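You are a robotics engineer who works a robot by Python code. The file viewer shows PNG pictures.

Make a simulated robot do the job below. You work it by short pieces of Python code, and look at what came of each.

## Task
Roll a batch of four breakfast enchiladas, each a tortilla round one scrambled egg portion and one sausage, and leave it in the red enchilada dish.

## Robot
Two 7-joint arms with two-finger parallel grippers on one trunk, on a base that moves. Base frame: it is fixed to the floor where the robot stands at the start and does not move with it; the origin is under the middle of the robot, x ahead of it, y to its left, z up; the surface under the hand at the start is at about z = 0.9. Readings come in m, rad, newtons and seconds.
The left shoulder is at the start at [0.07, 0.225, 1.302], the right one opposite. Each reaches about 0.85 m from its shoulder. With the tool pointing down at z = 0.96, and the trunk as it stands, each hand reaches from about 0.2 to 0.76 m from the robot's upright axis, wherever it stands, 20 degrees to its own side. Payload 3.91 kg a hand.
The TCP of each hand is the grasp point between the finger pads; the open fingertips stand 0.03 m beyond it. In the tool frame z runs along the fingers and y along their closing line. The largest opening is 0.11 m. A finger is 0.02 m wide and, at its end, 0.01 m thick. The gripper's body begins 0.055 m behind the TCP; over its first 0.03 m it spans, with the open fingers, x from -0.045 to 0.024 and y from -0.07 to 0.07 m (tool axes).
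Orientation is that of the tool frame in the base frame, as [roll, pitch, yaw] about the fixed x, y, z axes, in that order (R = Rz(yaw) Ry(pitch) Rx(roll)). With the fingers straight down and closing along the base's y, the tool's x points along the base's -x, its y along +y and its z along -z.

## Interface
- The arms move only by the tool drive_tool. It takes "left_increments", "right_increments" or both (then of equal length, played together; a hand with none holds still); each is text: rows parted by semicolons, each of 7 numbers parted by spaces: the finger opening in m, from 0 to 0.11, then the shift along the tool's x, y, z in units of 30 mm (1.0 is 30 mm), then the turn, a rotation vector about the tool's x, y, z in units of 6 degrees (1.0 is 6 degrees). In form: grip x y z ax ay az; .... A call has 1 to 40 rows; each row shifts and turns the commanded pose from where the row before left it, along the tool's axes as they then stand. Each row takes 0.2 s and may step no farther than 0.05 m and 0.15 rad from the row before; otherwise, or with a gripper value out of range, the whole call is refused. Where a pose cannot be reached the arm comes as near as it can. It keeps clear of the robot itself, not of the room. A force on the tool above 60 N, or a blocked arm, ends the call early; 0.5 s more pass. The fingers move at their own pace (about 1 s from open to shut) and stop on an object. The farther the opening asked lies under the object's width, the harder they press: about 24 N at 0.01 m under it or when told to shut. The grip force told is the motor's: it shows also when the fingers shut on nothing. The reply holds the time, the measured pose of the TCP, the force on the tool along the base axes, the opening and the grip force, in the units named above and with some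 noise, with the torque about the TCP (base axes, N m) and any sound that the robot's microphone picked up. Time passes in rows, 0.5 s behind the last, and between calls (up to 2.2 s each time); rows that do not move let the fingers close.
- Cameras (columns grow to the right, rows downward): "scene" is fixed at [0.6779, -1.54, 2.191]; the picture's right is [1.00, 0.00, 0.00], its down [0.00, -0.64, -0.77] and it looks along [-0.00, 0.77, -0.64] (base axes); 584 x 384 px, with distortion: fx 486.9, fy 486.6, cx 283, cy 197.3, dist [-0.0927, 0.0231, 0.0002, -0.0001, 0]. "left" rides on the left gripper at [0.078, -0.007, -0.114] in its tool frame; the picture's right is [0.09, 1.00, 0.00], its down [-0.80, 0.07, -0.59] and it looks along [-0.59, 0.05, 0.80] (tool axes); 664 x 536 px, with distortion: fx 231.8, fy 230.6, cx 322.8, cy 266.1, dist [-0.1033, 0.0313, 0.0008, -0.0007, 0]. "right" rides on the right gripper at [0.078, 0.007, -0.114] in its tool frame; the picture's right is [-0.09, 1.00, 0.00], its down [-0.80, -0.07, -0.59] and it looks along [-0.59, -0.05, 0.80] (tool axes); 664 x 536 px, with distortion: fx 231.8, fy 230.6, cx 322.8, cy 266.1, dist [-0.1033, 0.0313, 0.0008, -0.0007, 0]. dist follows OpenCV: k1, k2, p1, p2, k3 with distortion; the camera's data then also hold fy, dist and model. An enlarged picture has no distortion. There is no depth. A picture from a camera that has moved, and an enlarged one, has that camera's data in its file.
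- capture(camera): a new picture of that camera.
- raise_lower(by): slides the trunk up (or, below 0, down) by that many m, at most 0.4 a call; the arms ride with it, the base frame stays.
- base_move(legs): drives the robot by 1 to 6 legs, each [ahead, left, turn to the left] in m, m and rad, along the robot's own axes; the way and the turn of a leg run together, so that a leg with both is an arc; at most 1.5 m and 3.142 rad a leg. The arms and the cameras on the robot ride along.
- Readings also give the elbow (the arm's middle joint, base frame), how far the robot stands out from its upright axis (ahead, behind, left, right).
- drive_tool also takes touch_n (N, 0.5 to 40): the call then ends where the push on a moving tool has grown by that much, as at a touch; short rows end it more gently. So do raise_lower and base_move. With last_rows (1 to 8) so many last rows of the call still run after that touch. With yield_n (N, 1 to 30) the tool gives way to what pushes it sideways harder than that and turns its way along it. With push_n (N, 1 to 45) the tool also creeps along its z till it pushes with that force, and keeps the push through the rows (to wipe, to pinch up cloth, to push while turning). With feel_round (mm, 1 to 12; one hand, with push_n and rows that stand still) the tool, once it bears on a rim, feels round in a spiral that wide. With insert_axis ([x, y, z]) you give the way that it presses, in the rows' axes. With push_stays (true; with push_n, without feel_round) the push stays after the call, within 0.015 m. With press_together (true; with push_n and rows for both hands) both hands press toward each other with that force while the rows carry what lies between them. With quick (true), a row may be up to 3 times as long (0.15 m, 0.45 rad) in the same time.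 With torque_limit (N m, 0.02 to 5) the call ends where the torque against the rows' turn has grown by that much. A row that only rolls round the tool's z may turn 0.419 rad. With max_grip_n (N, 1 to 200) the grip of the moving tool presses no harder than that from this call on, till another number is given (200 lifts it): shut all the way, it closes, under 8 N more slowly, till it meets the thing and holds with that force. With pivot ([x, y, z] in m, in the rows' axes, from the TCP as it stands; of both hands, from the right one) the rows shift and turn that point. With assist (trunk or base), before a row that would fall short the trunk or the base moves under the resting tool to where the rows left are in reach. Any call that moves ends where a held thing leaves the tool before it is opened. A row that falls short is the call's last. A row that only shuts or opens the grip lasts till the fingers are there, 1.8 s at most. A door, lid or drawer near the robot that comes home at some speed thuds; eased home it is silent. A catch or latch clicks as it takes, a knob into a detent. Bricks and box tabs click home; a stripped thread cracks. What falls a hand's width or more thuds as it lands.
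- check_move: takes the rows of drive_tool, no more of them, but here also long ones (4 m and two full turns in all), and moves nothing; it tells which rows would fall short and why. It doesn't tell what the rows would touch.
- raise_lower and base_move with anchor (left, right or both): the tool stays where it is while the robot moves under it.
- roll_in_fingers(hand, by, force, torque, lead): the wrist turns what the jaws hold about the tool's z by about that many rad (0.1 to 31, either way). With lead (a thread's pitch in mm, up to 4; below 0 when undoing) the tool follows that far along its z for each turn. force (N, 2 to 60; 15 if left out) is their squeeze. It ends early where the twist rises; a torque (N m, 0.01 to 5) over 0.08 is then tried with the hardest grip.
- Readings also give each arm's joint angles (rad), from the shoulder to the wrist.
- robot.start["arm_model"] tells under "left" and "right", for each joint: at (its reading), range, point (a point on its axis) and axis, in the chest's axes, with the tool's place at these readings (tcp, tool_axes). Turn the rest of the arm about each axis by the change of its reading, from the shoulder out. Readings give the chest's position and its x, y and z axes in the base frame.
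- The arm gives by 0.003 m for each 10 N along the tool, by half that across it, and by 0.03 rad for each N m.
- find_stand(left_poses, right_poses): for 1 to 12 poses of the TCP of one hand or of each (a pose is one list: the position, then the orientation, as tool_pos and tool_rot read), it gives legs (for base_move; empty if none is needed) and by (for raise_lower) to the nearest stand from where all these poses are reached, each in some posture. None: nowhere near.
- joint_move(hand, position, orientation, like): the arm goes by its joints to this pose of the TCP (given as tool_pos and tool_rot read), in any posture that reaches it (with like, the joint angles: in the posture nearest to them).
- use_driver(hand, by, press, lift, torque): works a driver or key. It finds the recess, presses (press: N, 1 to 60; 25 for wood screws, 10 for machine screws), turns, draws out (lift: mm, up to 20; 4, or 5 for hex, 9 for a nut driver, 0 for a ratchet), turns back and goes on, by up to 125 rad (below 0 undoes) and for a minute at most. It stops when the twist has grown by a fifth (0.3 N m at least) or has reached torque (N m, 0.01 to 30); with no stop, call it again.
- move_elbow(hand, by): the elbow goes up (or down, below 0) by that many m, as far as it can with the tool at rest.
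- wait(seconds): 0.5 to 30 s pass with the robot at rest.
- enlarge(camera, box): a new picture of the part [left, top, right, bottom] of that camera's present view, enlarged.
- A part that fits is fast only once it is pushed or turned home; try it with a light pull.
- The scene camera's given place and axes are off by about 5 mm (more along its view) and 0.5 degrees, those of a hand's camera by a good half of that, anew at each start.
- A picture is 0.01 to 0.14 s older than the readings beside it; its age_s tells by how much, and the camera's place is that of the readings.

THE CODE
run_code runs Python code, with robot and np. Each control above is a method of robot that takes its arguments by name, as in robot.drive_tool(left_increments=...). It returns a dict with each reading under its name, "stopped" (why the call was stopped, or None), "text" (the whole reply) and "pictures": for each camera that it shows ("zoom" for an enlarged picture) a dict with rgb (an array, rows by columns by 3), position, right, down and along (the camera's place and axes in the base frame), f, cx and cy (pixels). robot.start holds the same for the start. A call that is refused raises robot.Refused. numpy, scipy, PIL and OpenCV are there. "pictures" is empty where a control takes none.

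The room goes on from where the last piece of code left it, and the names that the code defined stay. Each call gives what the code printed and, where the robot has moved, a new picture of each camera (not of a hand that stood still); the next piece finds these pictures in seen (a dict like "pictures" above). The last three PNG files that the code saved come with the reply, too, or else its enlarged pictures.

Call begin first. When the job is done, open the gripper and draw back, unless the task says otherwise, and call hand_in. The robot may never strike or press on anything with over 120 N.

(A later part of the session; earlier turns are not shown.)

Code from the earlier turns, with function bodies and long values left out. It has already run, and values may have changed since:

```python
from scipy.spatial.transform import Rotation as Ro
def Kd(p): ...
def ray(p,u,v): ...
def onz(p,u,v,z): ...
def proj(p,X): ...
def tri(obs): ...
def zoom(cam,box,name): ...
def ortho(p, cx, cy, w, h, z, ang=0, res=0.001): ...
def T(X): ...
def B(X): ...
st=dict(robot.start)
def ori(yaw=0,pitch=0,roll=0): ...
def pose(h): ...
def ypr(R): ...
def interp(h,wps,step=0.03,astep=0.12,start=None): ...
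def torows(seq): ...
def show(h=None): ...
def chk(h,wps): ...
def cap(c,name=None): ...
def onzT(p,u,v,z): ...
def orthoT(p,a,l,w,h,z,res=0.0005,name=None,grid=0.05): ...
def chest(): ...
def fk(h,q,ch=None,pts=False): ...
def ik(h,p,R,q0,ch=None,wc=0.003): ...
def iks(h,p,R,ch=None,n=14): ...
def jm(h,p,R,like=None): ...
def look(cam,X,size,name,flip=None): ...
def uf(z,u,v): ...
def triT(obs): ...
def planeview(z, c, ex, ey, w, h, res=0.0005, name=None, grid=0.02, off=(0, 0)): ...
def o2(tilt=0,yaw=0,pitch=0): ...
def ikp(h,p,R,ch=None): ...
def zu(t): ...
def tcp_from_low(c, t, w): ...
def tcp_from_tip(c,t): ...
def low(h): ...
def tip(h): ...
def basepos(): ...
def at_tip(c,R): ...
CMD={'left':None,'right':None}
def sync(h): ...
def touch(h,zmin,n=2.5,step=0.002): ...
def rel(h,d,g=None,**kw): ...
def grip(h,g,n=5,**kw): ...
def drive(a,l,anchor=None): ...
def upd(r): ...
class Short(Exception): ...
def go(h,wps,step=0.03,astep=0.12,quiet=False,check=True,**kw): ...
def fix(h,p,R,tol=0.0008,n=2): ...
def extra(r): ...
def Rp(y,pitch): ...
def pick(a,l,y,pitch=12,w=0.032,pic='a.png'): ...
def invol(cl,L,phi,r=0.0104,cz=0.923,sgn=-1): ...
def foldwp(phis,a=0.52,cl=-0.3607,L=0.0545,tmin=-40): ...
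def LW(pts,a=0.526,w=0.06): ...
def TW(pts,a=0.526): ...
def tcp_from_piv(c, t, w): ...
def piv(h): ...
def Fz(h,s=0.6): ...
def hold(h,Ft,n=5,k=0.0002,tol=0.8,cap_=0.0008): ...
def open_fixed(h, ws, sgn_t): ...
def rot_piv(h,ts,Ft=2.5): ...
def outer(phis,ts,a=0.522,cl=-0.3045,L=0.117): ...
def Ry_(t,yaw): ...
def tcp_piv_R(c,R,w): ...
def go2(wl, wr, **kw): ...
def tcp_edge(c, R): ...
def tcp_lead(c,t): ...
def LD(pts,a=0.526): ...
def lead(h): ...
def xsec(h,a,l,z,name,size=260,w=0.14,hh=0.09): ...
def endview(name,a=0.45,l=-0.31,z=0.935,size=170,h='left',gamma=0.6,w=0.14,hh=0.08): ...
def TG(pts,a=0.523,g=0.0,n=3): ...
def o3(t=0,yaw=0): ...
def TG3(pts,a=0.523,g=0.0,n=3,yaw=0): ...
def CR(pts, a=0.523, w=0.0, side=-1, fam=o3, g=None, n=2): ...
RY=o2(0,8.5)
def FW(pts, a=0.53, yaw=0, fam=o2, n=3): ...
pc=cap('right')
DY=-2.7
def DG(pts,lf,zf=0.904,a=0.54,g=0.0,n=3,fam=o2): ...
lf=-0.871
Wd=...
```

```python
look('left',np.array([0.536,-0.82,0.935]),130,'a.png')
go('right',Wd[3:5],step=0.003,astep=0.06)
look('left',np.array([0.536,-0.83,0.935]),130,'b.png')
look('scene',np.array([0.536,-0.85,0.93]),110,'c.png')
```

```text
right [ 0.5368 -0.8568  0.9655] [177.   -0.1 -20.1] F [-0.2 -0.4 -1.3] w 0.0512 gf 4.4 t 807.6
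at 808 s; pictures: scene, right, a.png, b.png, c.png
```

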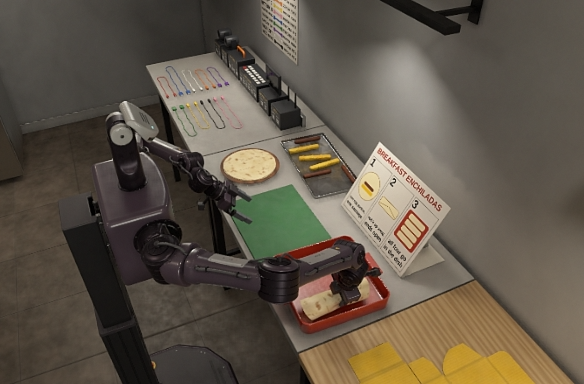

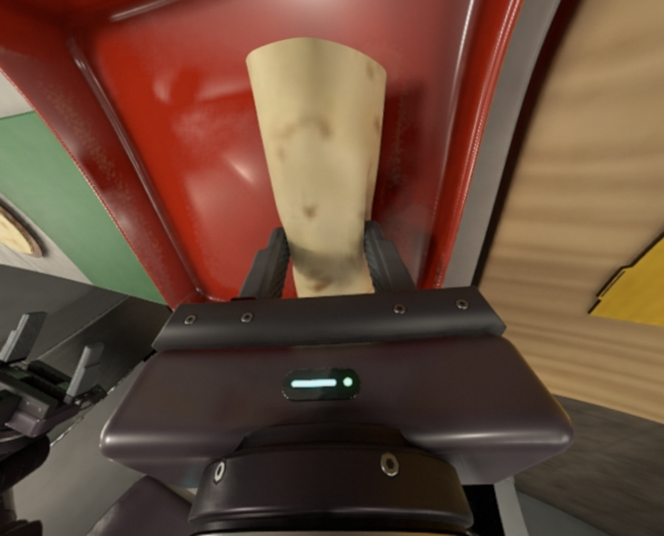

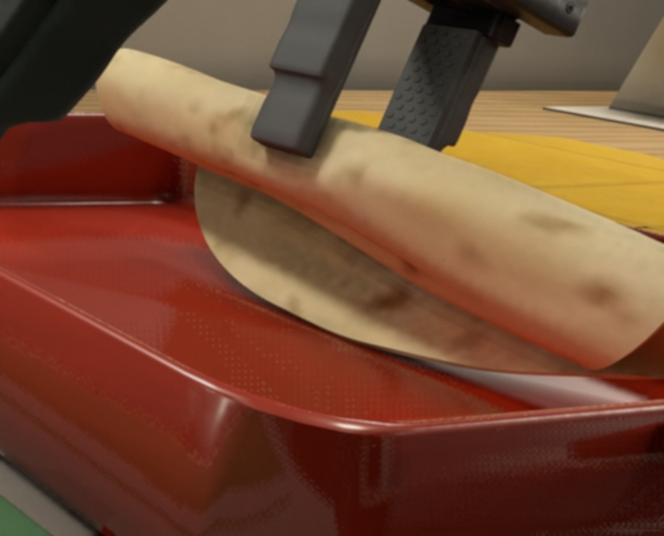

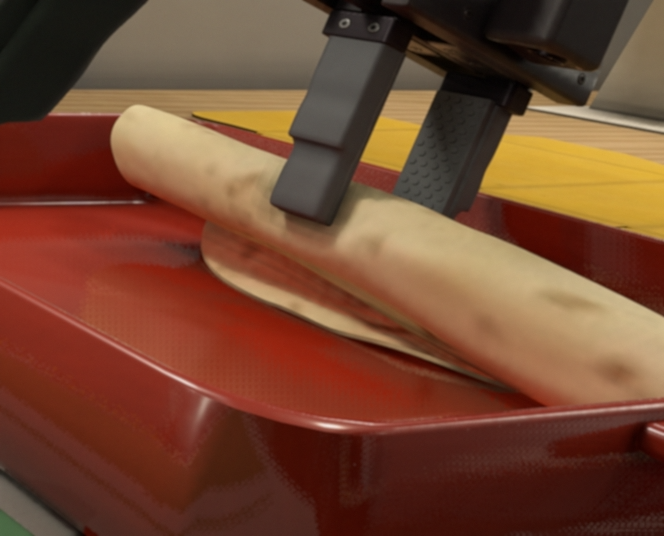

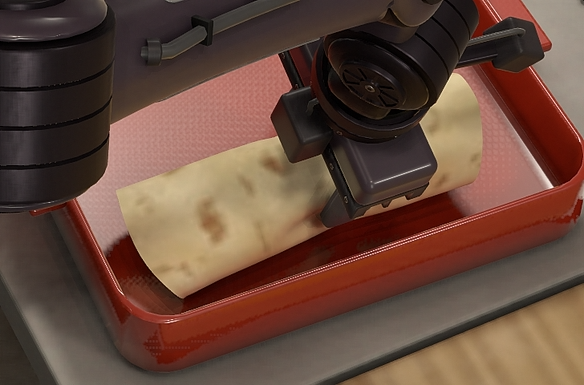

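```python
go('right',Wd[5:],step=0.002,astep=0.05,touch_n=4)
look('left',np.array([0.536,-0.86,0.925]),130,'a.png')
r=robot.wait(seconds=0.6); upd(r); print(st.get('right_mean force'),st['right_force'])
look('scene',np.array([0.536,-0.86,0.93]),110,'c.png')
```

```text
right [ 0.535  -0.8711  0.947 ] [177.1  -0.    0.1] F [ 0.4 -0.5  0.2] w 0.0514 gf 4.7 t 811.5
[-0.8, 0.7, 1.14] [-0.5, 0.2, 1.1]
at 812 s; pictures: scene, right, a.png, c.png
```

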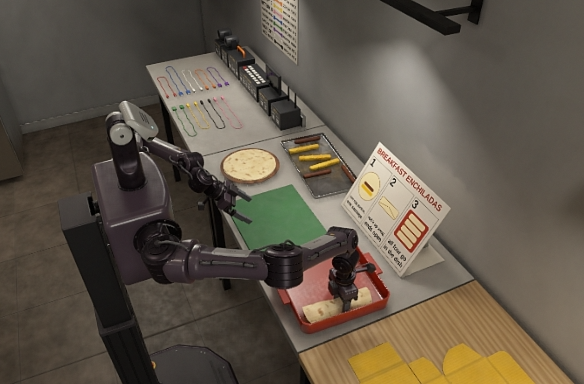

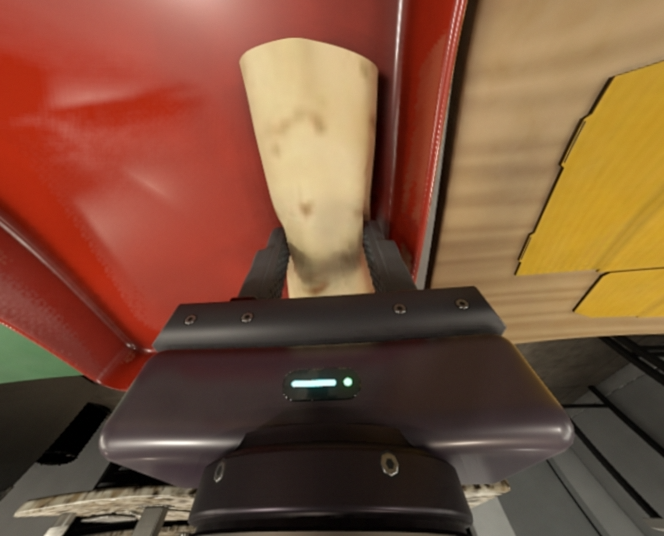

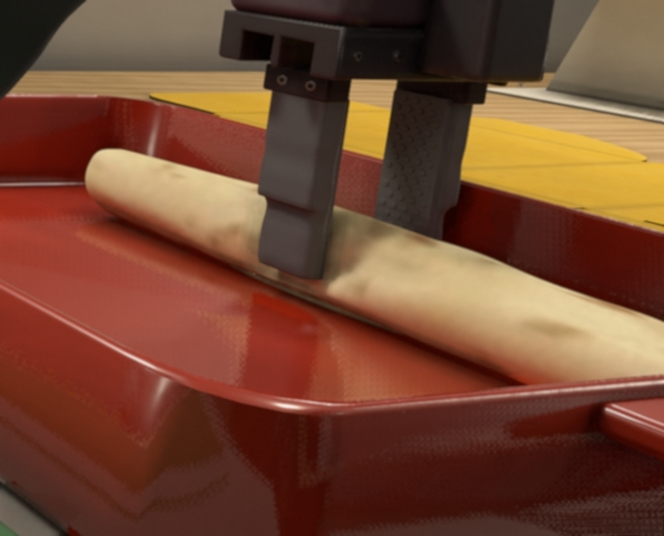

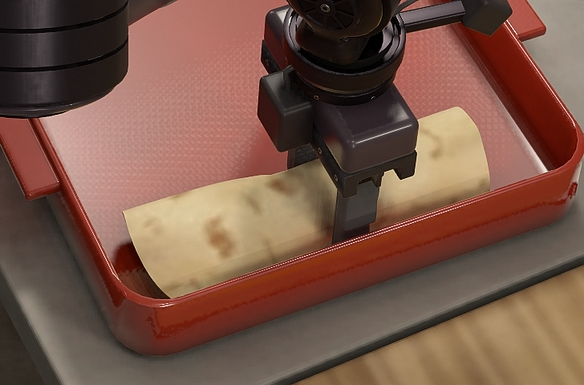

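```python
Wr=DG([(0,0.011,0)],lf,a=0.536,g=0.0)
go('right',Wr)
Wr=DG([(0.0005,0.011,0)],lf,a=0.536,g=0.056,n=4)+DG([(0.004,0.011,0)],lf,a=0.536,g=0.065,n=4)+DG([(0.008,0.012,0)],lf,a=0.536,g=0.074,n=4)
go('right',Wr,max_grip_n=200)
look('left',np.array([0.536,-0.86,0.925]),130,'a.png')
go('right',DG([(0.008,0.05,0),(0.02,0.10,0)],lf,a=0.536,g=0.074,n=4),step=0.007)
look('left',np.array([0.536,-0.86,0.925]),150,'b.png')
pc=cap('right'); orthoT(pc,0.56,-0.86,0.16,0.26,0.92,res=0.0004,name='c.png',grid=0.02)
```

```text
right [ 0.5348 -0.8713  0.9466] [177.1  -0.    0.1] F [0.1 1.  1. ] w 0.0514 gf 4.9 t 812.8
right [ 0.5362 -0.864   0.9437] [177.1   0.1   0.1] F [-0.7 -0.5  0.3] w 0.0744 gf 0.1 t 820.6
right [ 0.5367 -0.8502  1.0342] [177.1   0.1   0.1] F [-0.2  0.1 -0.2] w 0.0744 gf 0.0 t 823.8
at 824 s; pictures: scene, right, a.png, b.png, c.png
```

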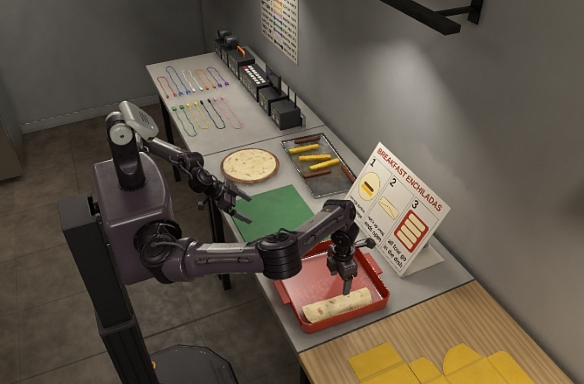

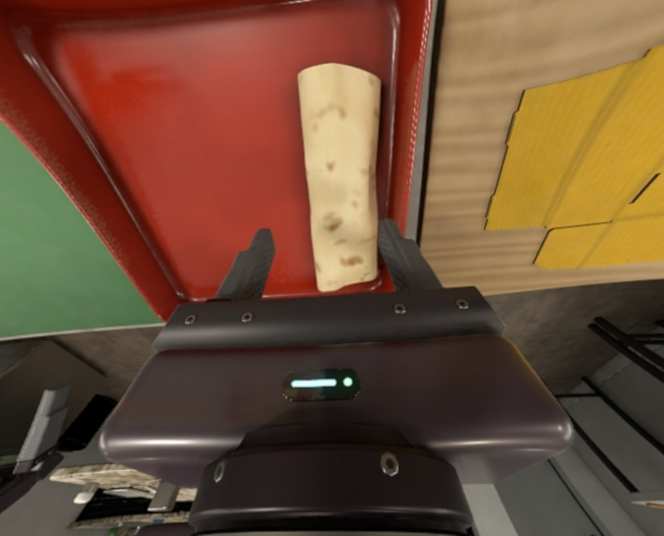

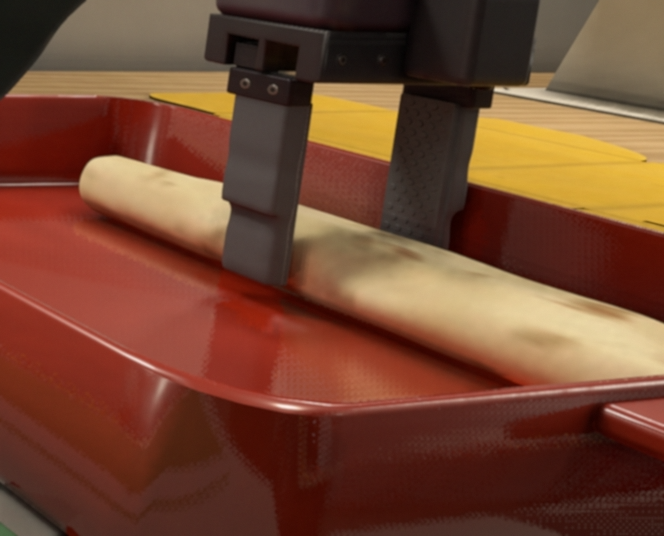

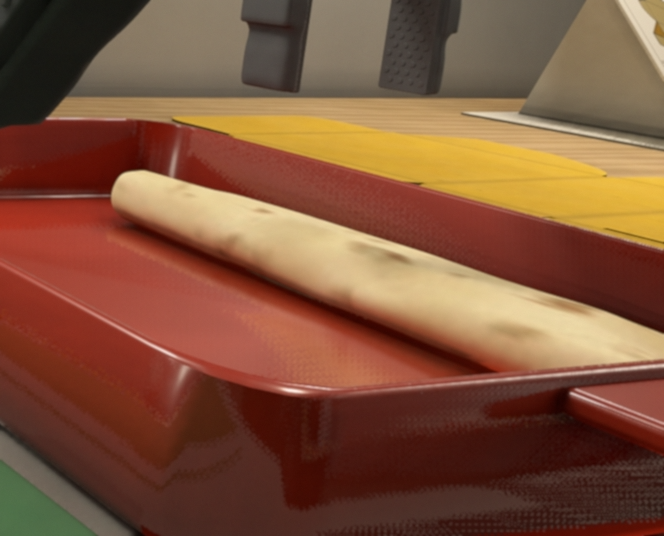

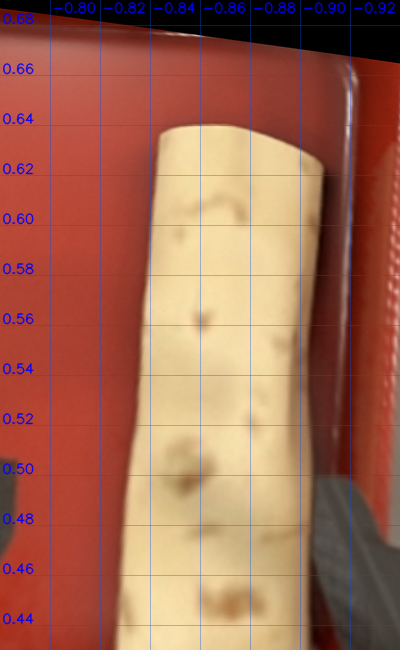

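```python
Rd=o2(0,DY)
go('right',[(np.array([0.51,-0.808,1.02]),Rd,0.0,7),(np.array([0.51,-0.808,0.941]),Rd,0.0,3)],step=0.015)
go('right',[(np.array([0.51,-0.838,0.941]),Rd,0.0,3)],step=0.003,touch_n=3)
look('left',np.array([0.536,-0.86,0.925]),150,'b.png')
CMD['right']=None
go('right',[(np.array([0.51,-0.82,0.943]),Rd,0.0,2),(np.array([0.50,-0.82,1.06]),Rd,0.0,3)],step=0.015)
pc=cap('right'); orthoT(pc,0.53,-0.84,0.20,0.28,0.92,res=0.0004,name='c.png',grid=0.02)
```

```text
right [ 0.5102 -0.8098  0.9383] [177.4  -0.1   0. ] F [-0.  -0.1 -0.4] w 0.0002 gf 15.7 t 827.0
right [ 0.5102 -0.8381  0.94  ] [177.4  -0.2  -0.1] F [0.1 0.9 0. ] w 0.0002 gf 15.8 t 829.4
right [ 0.5008 -0.8212  1.061 ] [177.4  -0.1  -0.1] F [0.6 0.4 0.2] w 0.0002 gf 16.0 t 832.4
at 832 s; pictures: scene, right, b.png, c.png
```

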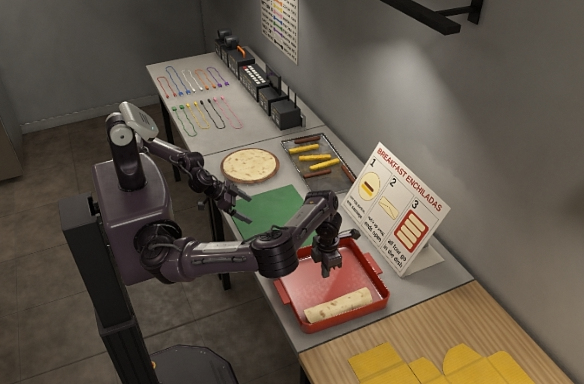

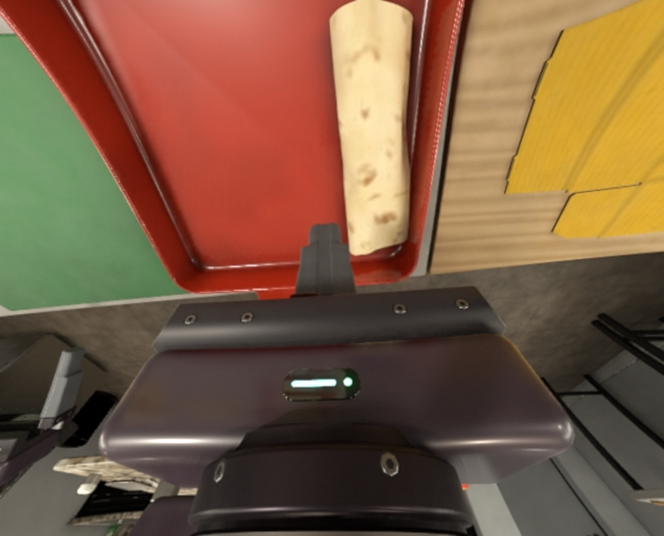

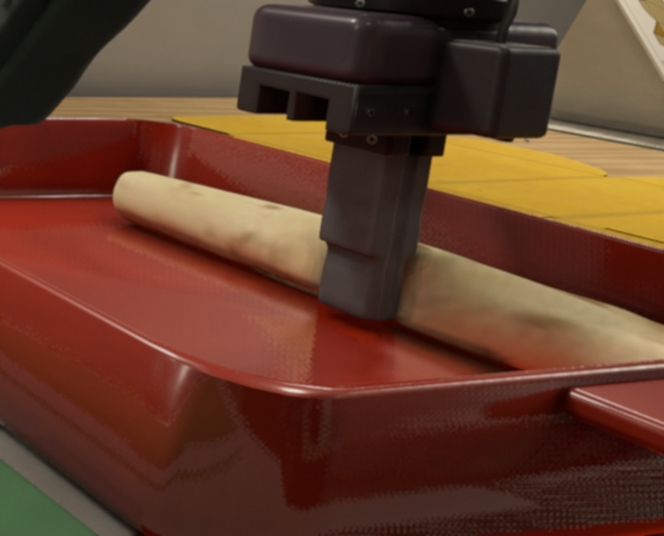

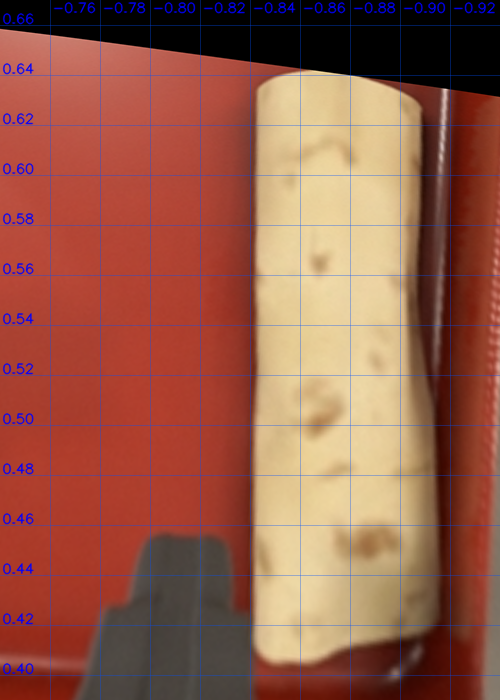

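```python
go('right',[(np.array([0.565,-0.815,1.0]),Rd,0.0,2),(np.array([0.565,-0.815,0.941]),Rd,0.0,3)],step=0.015)
go('right',[(np.array([0.565,-0.843,0.941]),Rd,0.0,3)],step=0.003,touch_n=3)
CMD['right']=None
go('right',[(np.array([0.565,-0.825,0.943]),Rd,0.0,2),(np.array([0.50,-0.82,1.06]),Rd,0.0,3)],step=0.015)
pc=cap('right'); orthoT(pc,0.53,-0.84,0.20,0.28,0.92,res=0.0004,name='c.png',grid=0.02)
go('right',[(np.array([0.46,-0.74,1.07]),o2(0),0.035,3)])
go('left',[(np.array([0.42,-0.36,1.06]),ori(-20,35),0.06,2),(np.array([0.43,-0.33,1.07]),ori(0,10),0.06,2),(np.array([0.43,-0.33,1.07]),ori(-90),0.06,2),(np.array([0.43,-0.33,1.07]),ori(-179.9),0.0,2)],astep=0.14)
drive(0.036,-0.30)
```

```text
right [ 0.5652 -0.8158  0.9416] [177.4  -0.   -0.1] F [ 0.1  0.1 -0.4] w 0.0002 gf 15.4 t 835.0
right [ 0.5642 -0.8441  0.9401] [177.4  -0.   -0.1] F [-0.  -0.1 -0.6] w 0.0002 gf 16.2 t 837.3
right [ 0.4992 -0.8182  1.0618] [177.4  -0.1  -0.1] F [ 0.4  0.2 -0.8] w 0.0002 gf 16.0 t 840.6
right [ 0.4623 -0.74    1.0716] [179.5   0.1   0.2] F [-0.2 -0.7  0.3] w 0.035 gf 0.1 t 842.2
left [ 0.4299 -0.3307  1.0685] [-179.8    0.2   -0.1] F [ 0.2 -0.6  0. ] w 0.0003 gf 18.7 t 849.4
None [] (array([ 0.04  , -0.3033]), 0.0040000000000000036)
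left [ 0.4984 -0.0502  1.0687] [-179.5    0.2    0. ] F [-0.4 -0.  -0.1] w 0.0003 gf 18.8 t 852.0
right [ 0.5315 -0.4595  1.07  ] [179.6   0.2   0.3] F [-0.4 -0.5  0.3] w 0.035 gf 0.1 t 852.0
at 852 s; pictures: scene, right, left, c.png
```

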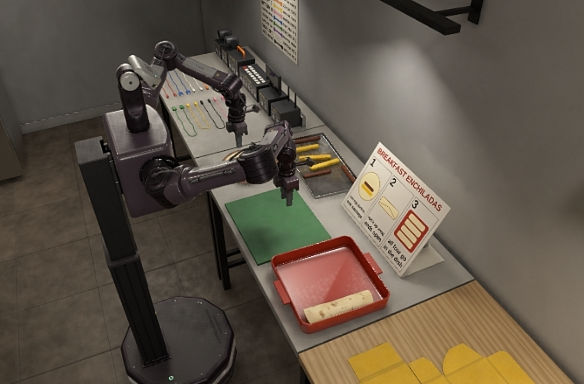

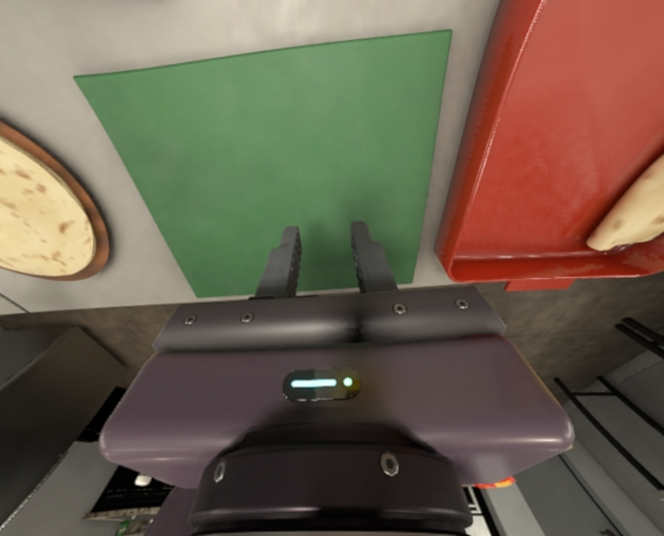

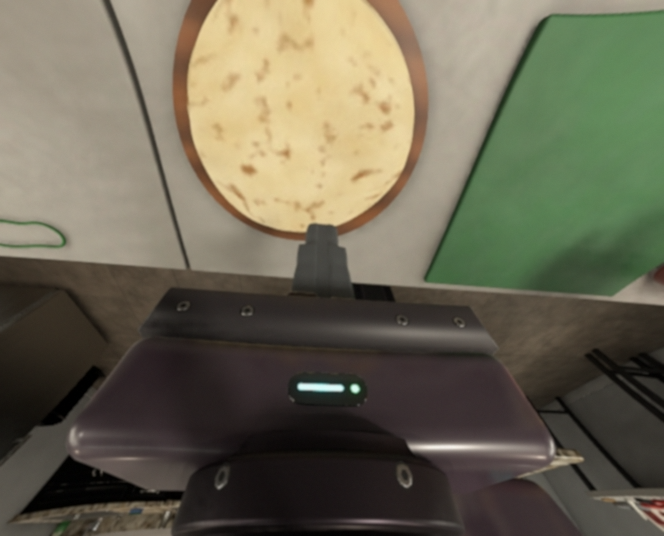

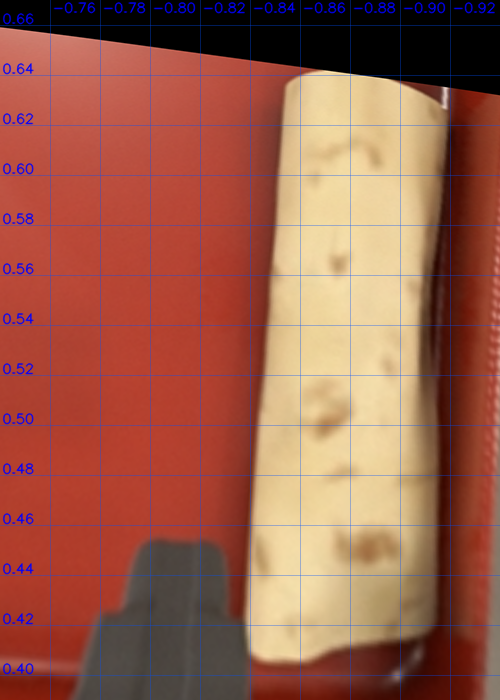

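```python
go('left',[(np.array([0.555,-0.08,1.05]),o2(0),0.0,3)])
pc=cap('left'); orthoT(pc,0.55,-0.10,0.24,0.26,0.912,res=0.0004,name='a.png',grid=0.02)
go('left',[(np.array([0.555,-0.08,0.953]),o2(0),0.0,3)],step=0.02)
fix('left',np.array([0.555,-0.08,0.953]),o2(0))
touch('left',0.938,n=2,step=0.001)
look('right',np.array([0.545,-0.15,0.912]),70,'b.png')
```

```text
left [ 0.5549 -0.0818  1.0498] [-179.9   -0.     0.3] F [ 0.2  0.2 -0.2] w 0.0003 gf 18.5 t 853.6
left [ 0.5559 -0.0793  0.9548] [-179.9   -0.     0.3] F [-0.3  0.7 -0.5] w 0.0003 gf 18.6 t 855.0
touch: stopped in row 10  []
left [ 0.5562 -0.0791  0.9458] [180.   -0.2  -0.3] F [ 0.6 -0.1  1.6] w 0.0003 gf 19.0 t 860.9
at 861 s; pictures: scene, left, a.png, b.png
```

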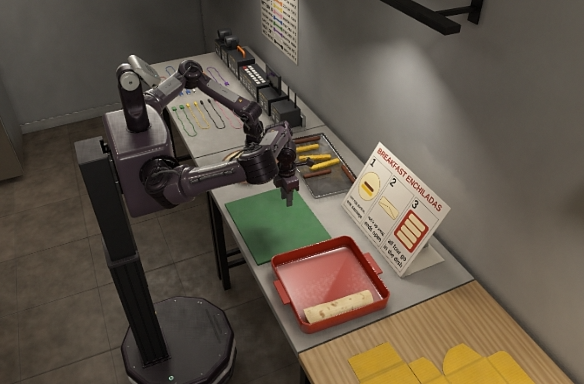

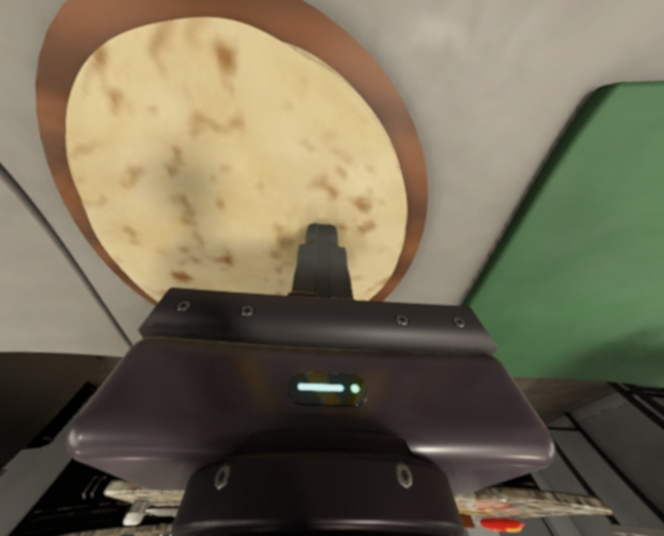

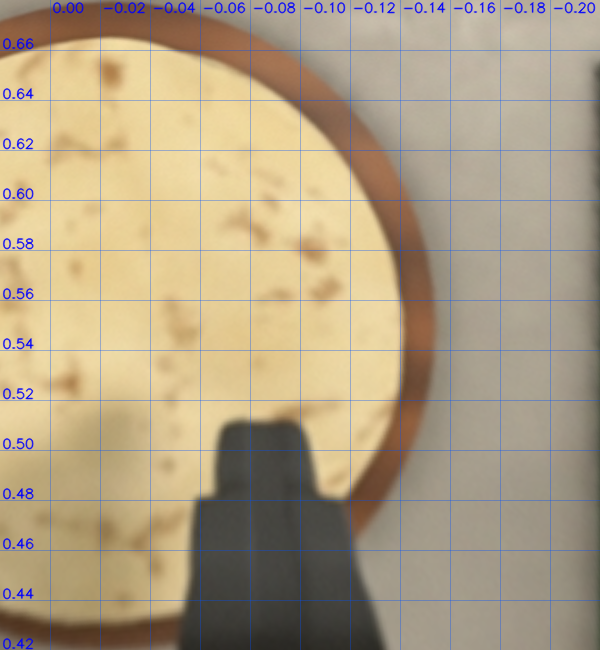

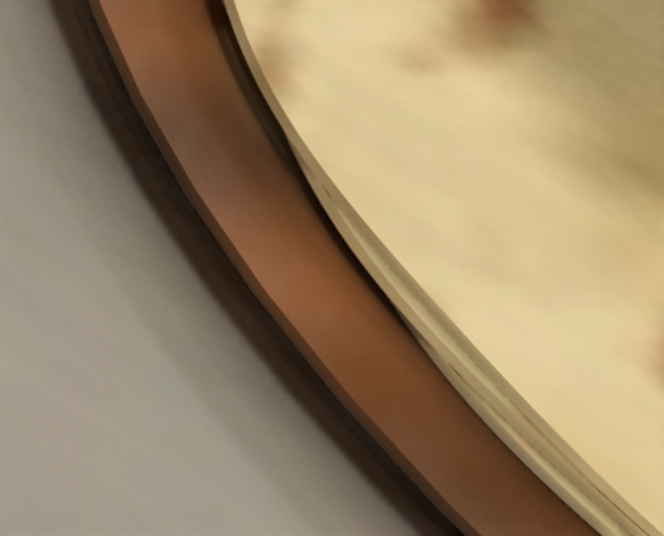

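```python
CMD['left']=None
pp,RR=pose('left')
go('left',[(pp+np.array([0,-0.025,0]),o2(0),0.0,3)],step=0.002,push_n=1.5)
pc=cap('left'); orthoT(pc,0.55,-0.07,0.30,0.26,0.914,res=0.0004,name='a.png',grid=0.02)
look('right',np.array([0.545,-0.16,0.912]),110,'b.png')
```

```text
left [ 0.5544 -0.1047  0.9451] [180.    0.1   0.1] F [0.4 0.7 0.6] w 0.0003 gf 18.9 t 864.3
at 864 s; pictures: scene, left, a.png, b.png
```

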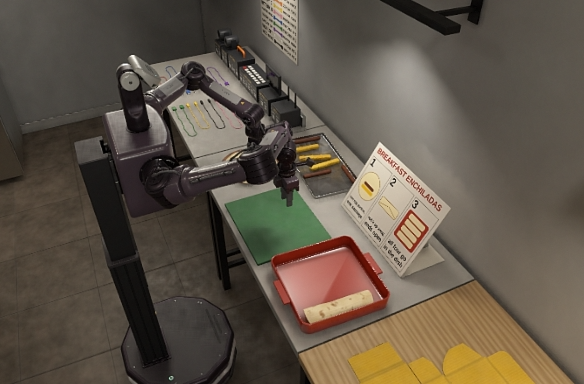

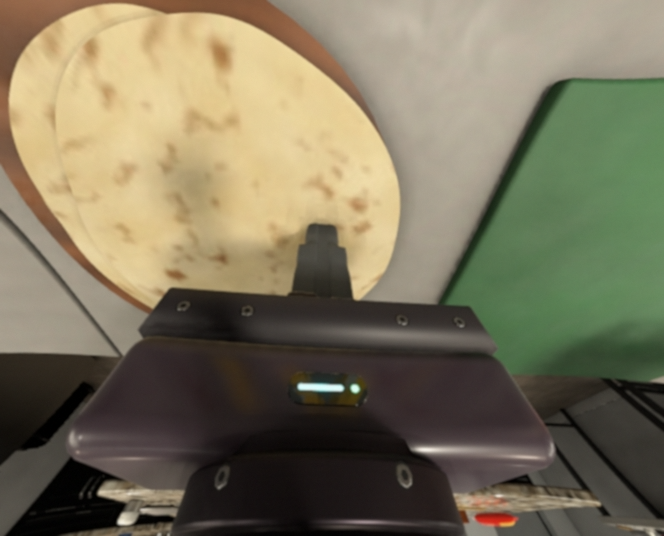

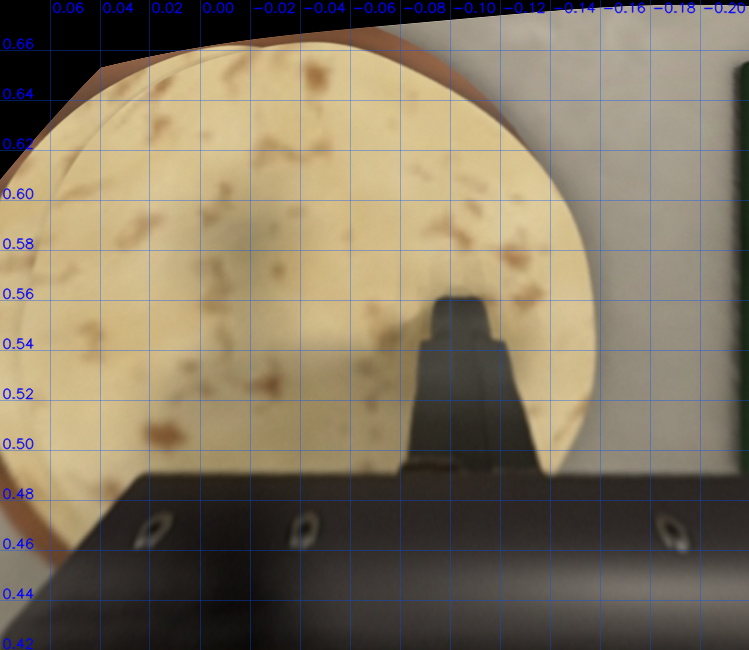

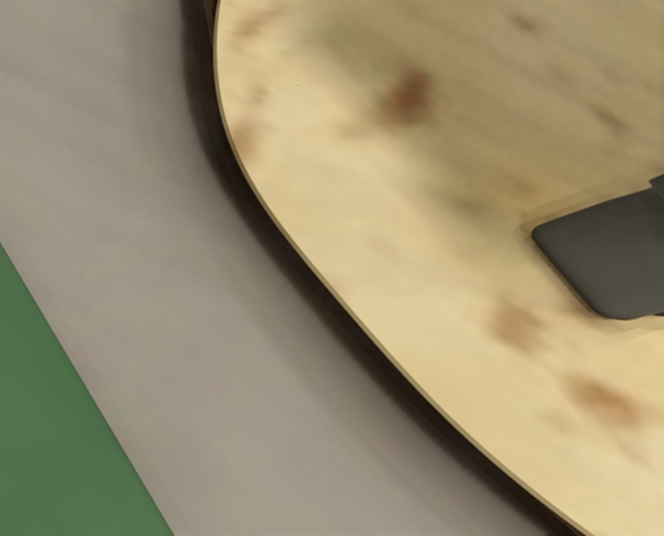

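```python
CMD['left']=None
pp,RR=pose('left')
go('left',[(pp+np.array([0,-0.006,0]),o2(0),0.0,3)],step=0.002,push_n=1.5)
pc=cap('left'); orthoT(pc,0.55,-0.12,0.16,0.20,0.913,res=0.0003,name='a.png',grid=0.01)
print(tcp_from_low(np.array([0.545,-0.176,0.915]),45,0.035), LW([(-0.176,0.915,45)],0.545,0.035)[0][0], LW([(-0.176,0.915,45)],0.545,0.035)[0][2:])
```

```text
left [ 0.5574 -0.1106  0.946 ] [180.    0.1   0.2] F [-0.3  1.1  0.2] w 0.0003 gf 19.2 t 866.0
[ 0.545  -0.1848  0.9486] [ 0.545  -0.1848  0.9486] ()
at 866 s; pictures: scene, left, a.png
```

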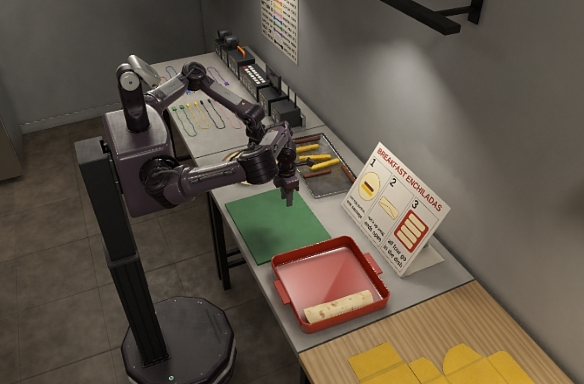

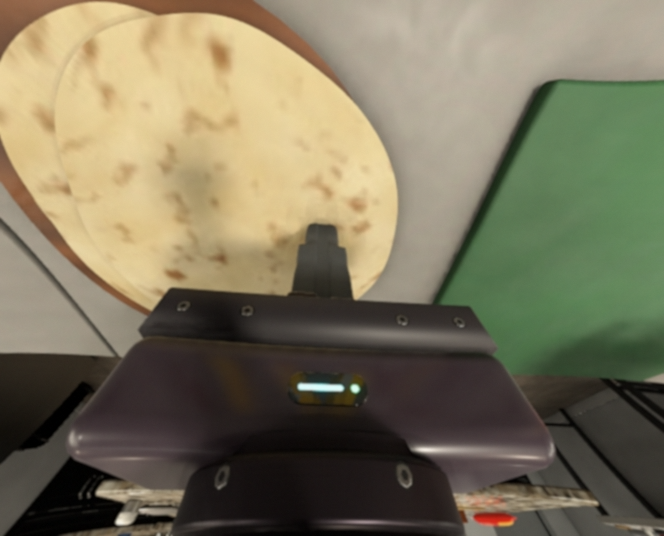

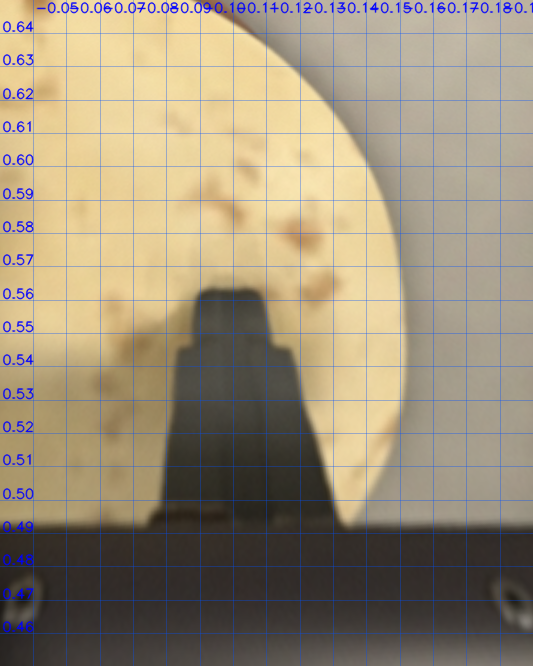

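```python
def LWg(pts,a,w,n=2): return [(p_,R_,w,n) for p_,R_ in LW(pts,a,w)]
CMD['left']=None
go('left',[(np.array([0.556,-0.11,0.96]),o2(0),0.0,2),(np.array([0.555,-0.06,0.96]),o2(0),0.0,2),(np.array([0.555,-0.06,0.950]),o2(0),0.0,2)],step=0.015)
touch('left',0.938,n=2,step=0.001)
go('right',[(np.array([0.545,-0.30,1.03]),o2(30),0.035,2)]+LWg([(-0.19,0.95,45),(-0.175,0.916,45)],0.545,0.035),step=0.02)
w=LWg([(-0.175,0.916,45)],0.545,0.035)[0]; fix('right',w[0],w[1])
touch('right',w[0][2]-0.013,n=2,step=0.001)
print(low('right'))
look('left',np.array([0.545,-0.165,0.912]),110,'a.png'); look('right',np.array([0.545,-0.165,0.912]),110,'b.png')
```

```text
left [ 0.5536 -0.059   0.9491] [179.9   0.3  -0.4] F [ 0.2 -0.4  0.2] w 0.0003 gf 18.9 t 868.6
touch: stopped in row 7 ( []
left [ 0.5539 -0.061   0.9458] [179.9   0.3  -0.4] F [0.8 0.2 0.4] w 0.0003 gf 18.7 t 870.9
right [ 0.5451 -0.1834  0.9492] [180.    0.3 -45. ] F [-0.2  0.2 -1.2] w 0.035 gf 0.2 t 875.3
touch: stopped in row 11  []
right [ 0.5455 -0.1833  0.9407] [179.9   0.3 -45. ] F [-0.7  0.1  1.1] w 0.035 gf 0.1 t 879.2
[ 0.5453 -0.1745  0.9071]
at 879 s; pictures: scene, right, left, a.png, b.png
```

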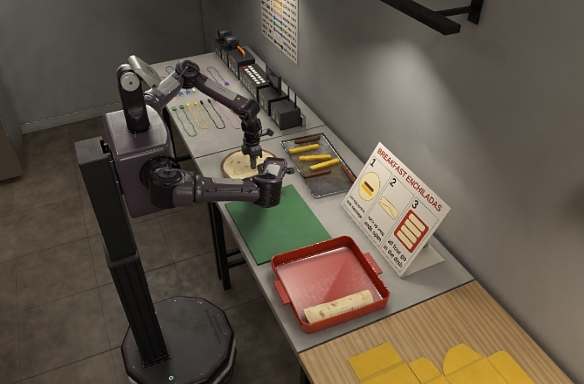

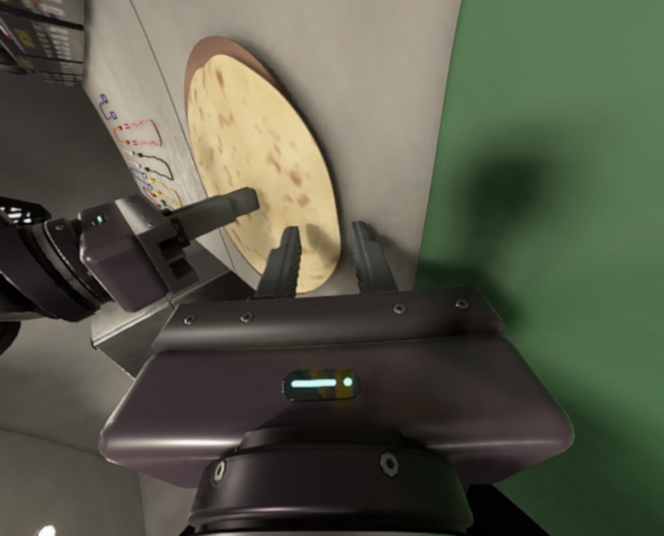

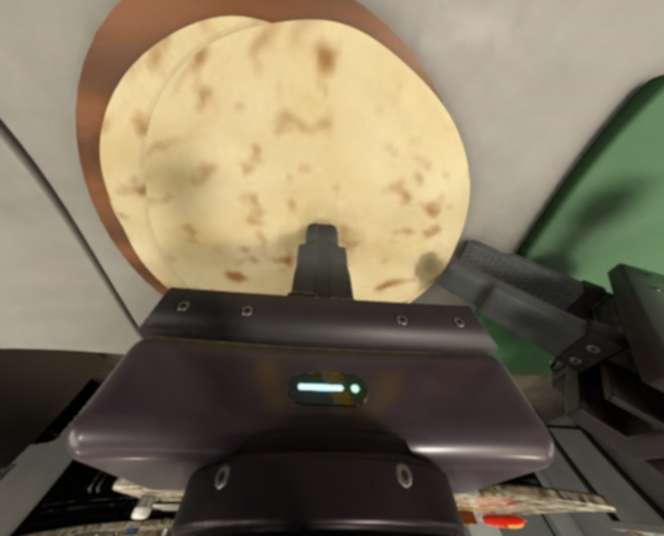

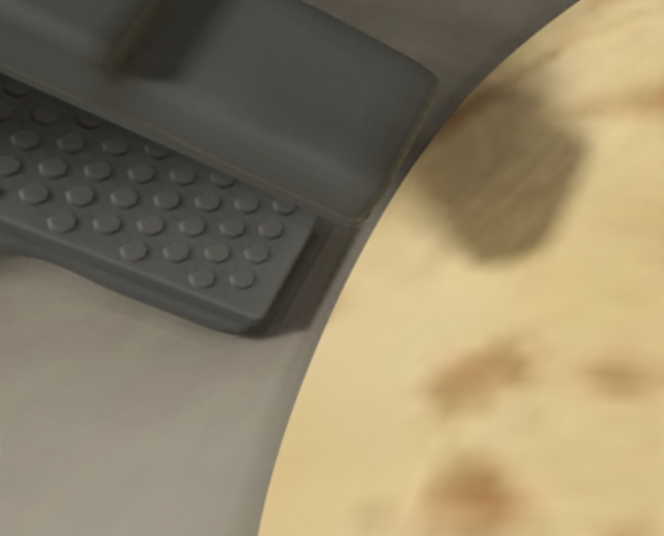

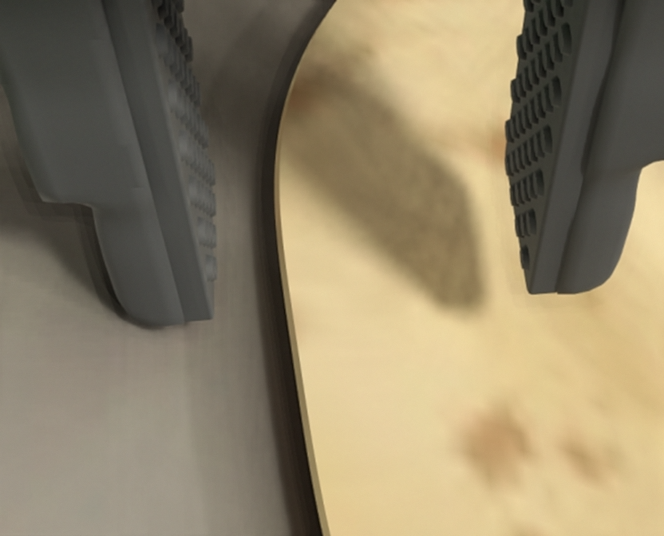

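```python
CMD['right']=None
go('right',LWg([(-0.170,0.908,45),(-0.1595,0.908,45)],0.545,0.035),step=0.002,touch_n=3)
print(low('right'))
look('right',np.array([0.545,-0.16,0.912]),110,'a.png')
go('right',LWg([(-0.158,0.911,45),(-0.152,0.917,45)],0.545,0.035),step=0.002,touch_n=3)
print(low('right'))
look('right',np.array([0.545,-0.155,0.915]),110,'b.png')
```

```text
right [ 0.544  -0.1686  0.9416] [179.9  -0.4 -45.1] F [ 0.7 -0.4 -0.4] w 0.035 gf 0.1 t 882.0
[ 0.5442 -0.1597  0.908 ]
right [ 0.5446 -0.1615  0.9502] [179.9  -0.3 -45.1] F [ 0.6 -0.5 -0.5] w 0.035 gf 0.0 t 883.9
[ 0.5448 -0.1526  0.9166]
at 884 s; pictures: scene, right, a.png, b.png
```

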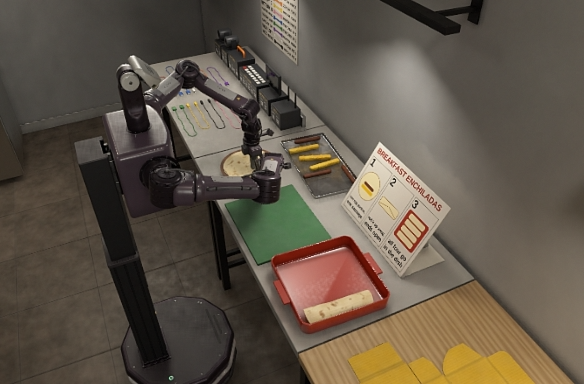

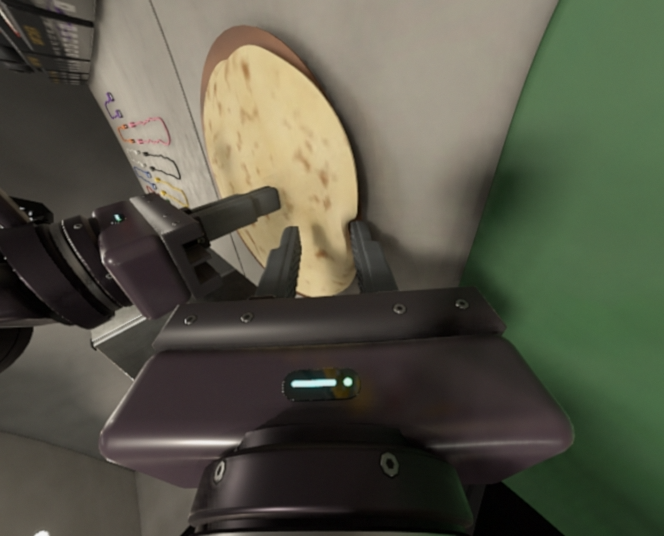

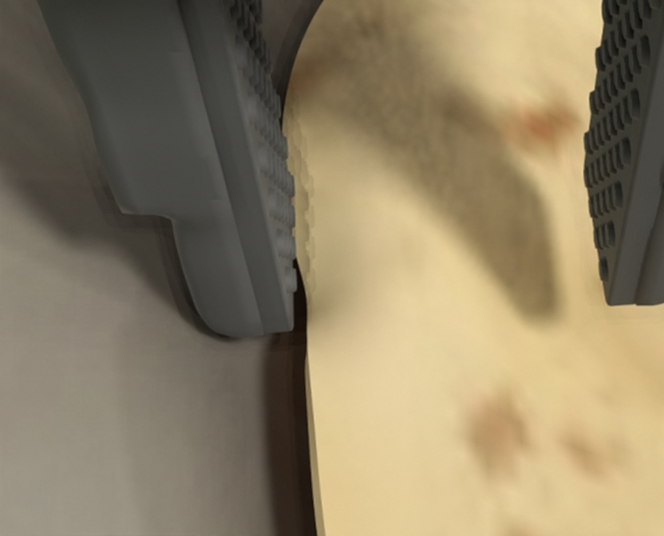

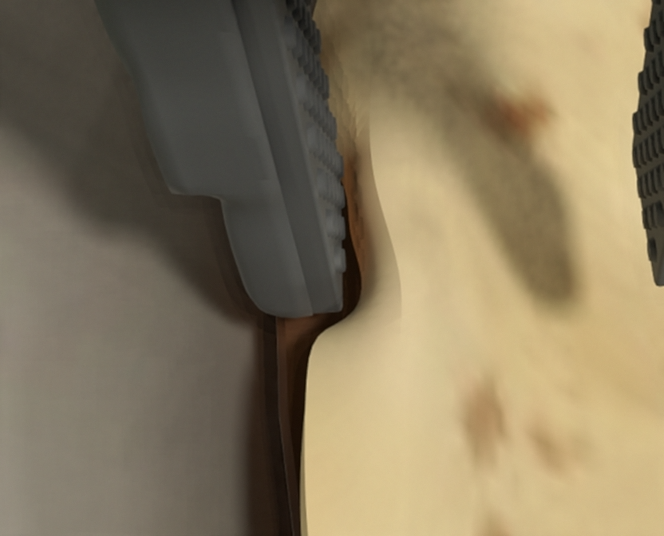

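```python
look('left',np.array([0.545,-0.152,0.917]),70,'a.png'); look('right',np.array([0.545,-0.152,0.917]),80,'b.png'); look('scene',np.array([0.545,-0.152,0.917]),50,'c.png')
```

```text
at 884 s; pictures: a.png, b.png, c.png
```

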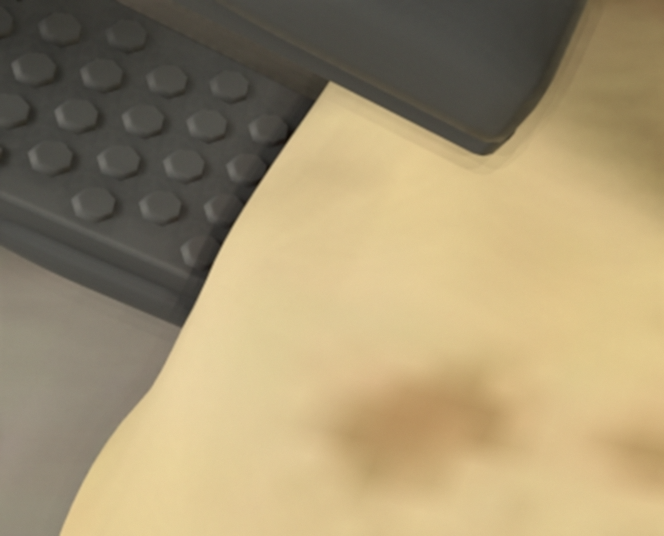

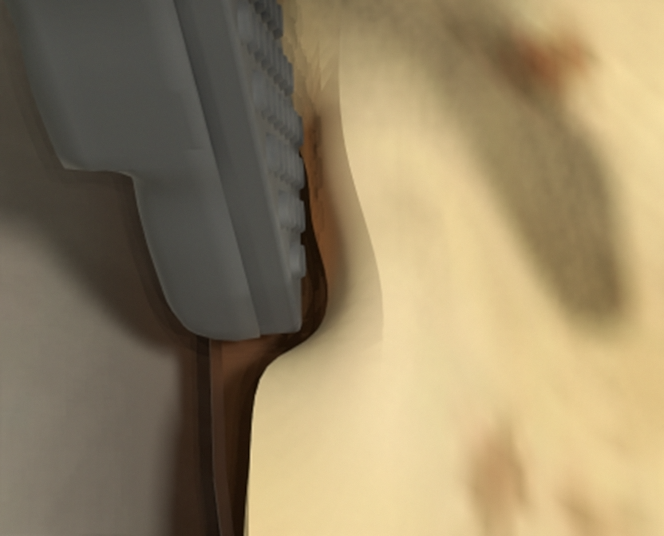

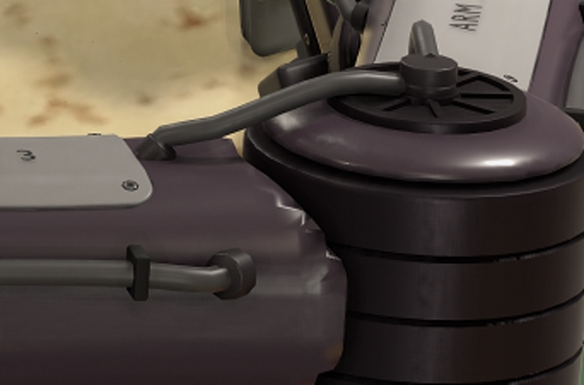

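```python
def wig(pts,a,w,amp=0.007):
    out=[]
    for i,pt in enumerate(pts):
        da=0 if i==len(pts)-1 else amp*(1 if i%2==0 else -1)
        out+=LWg([pt],a+da,w)
    return out
go('right',LWg([(-0.153,0.921,55),(-0.153,0.925,65)],0.545,0.035),step=0.002,astep=0.06,touch_n=3)
look('right',np.array([0.545,-0.15,0.92]),110,'a.png')
go('right',wig([(-0.150,0.926,65),(-0.146,0.9265,65),(-0.142,0.927,65),(-0.138,0.927,65),(-0.135,0.927,65)],0.545,0.035),step=0.004)
print(low('right'))
look('right',np.array([0.545,-0.14,0.925]),110,'b.png'); look('left',np.array([0.545,-0.145,0.925]),90,'c.png')
```

```text
right [ 0.5449 -0.173   0.955 ] [180.    0.1 -65.2] F [ 0.2 -0.6 -0.4] w 0.035 gf 0.1 t 885.8
right [ 0.544  -0.1543  0.9556] [179.9  -0.1 -65.1] F [-0.8 -0.3 -0.1] w 0.035 gf 0.1 t 889.2
[ 0.5441 -0.1344  0.9271]
at 889 s; pictures: scene, right, a.png, b.png, c.png
```

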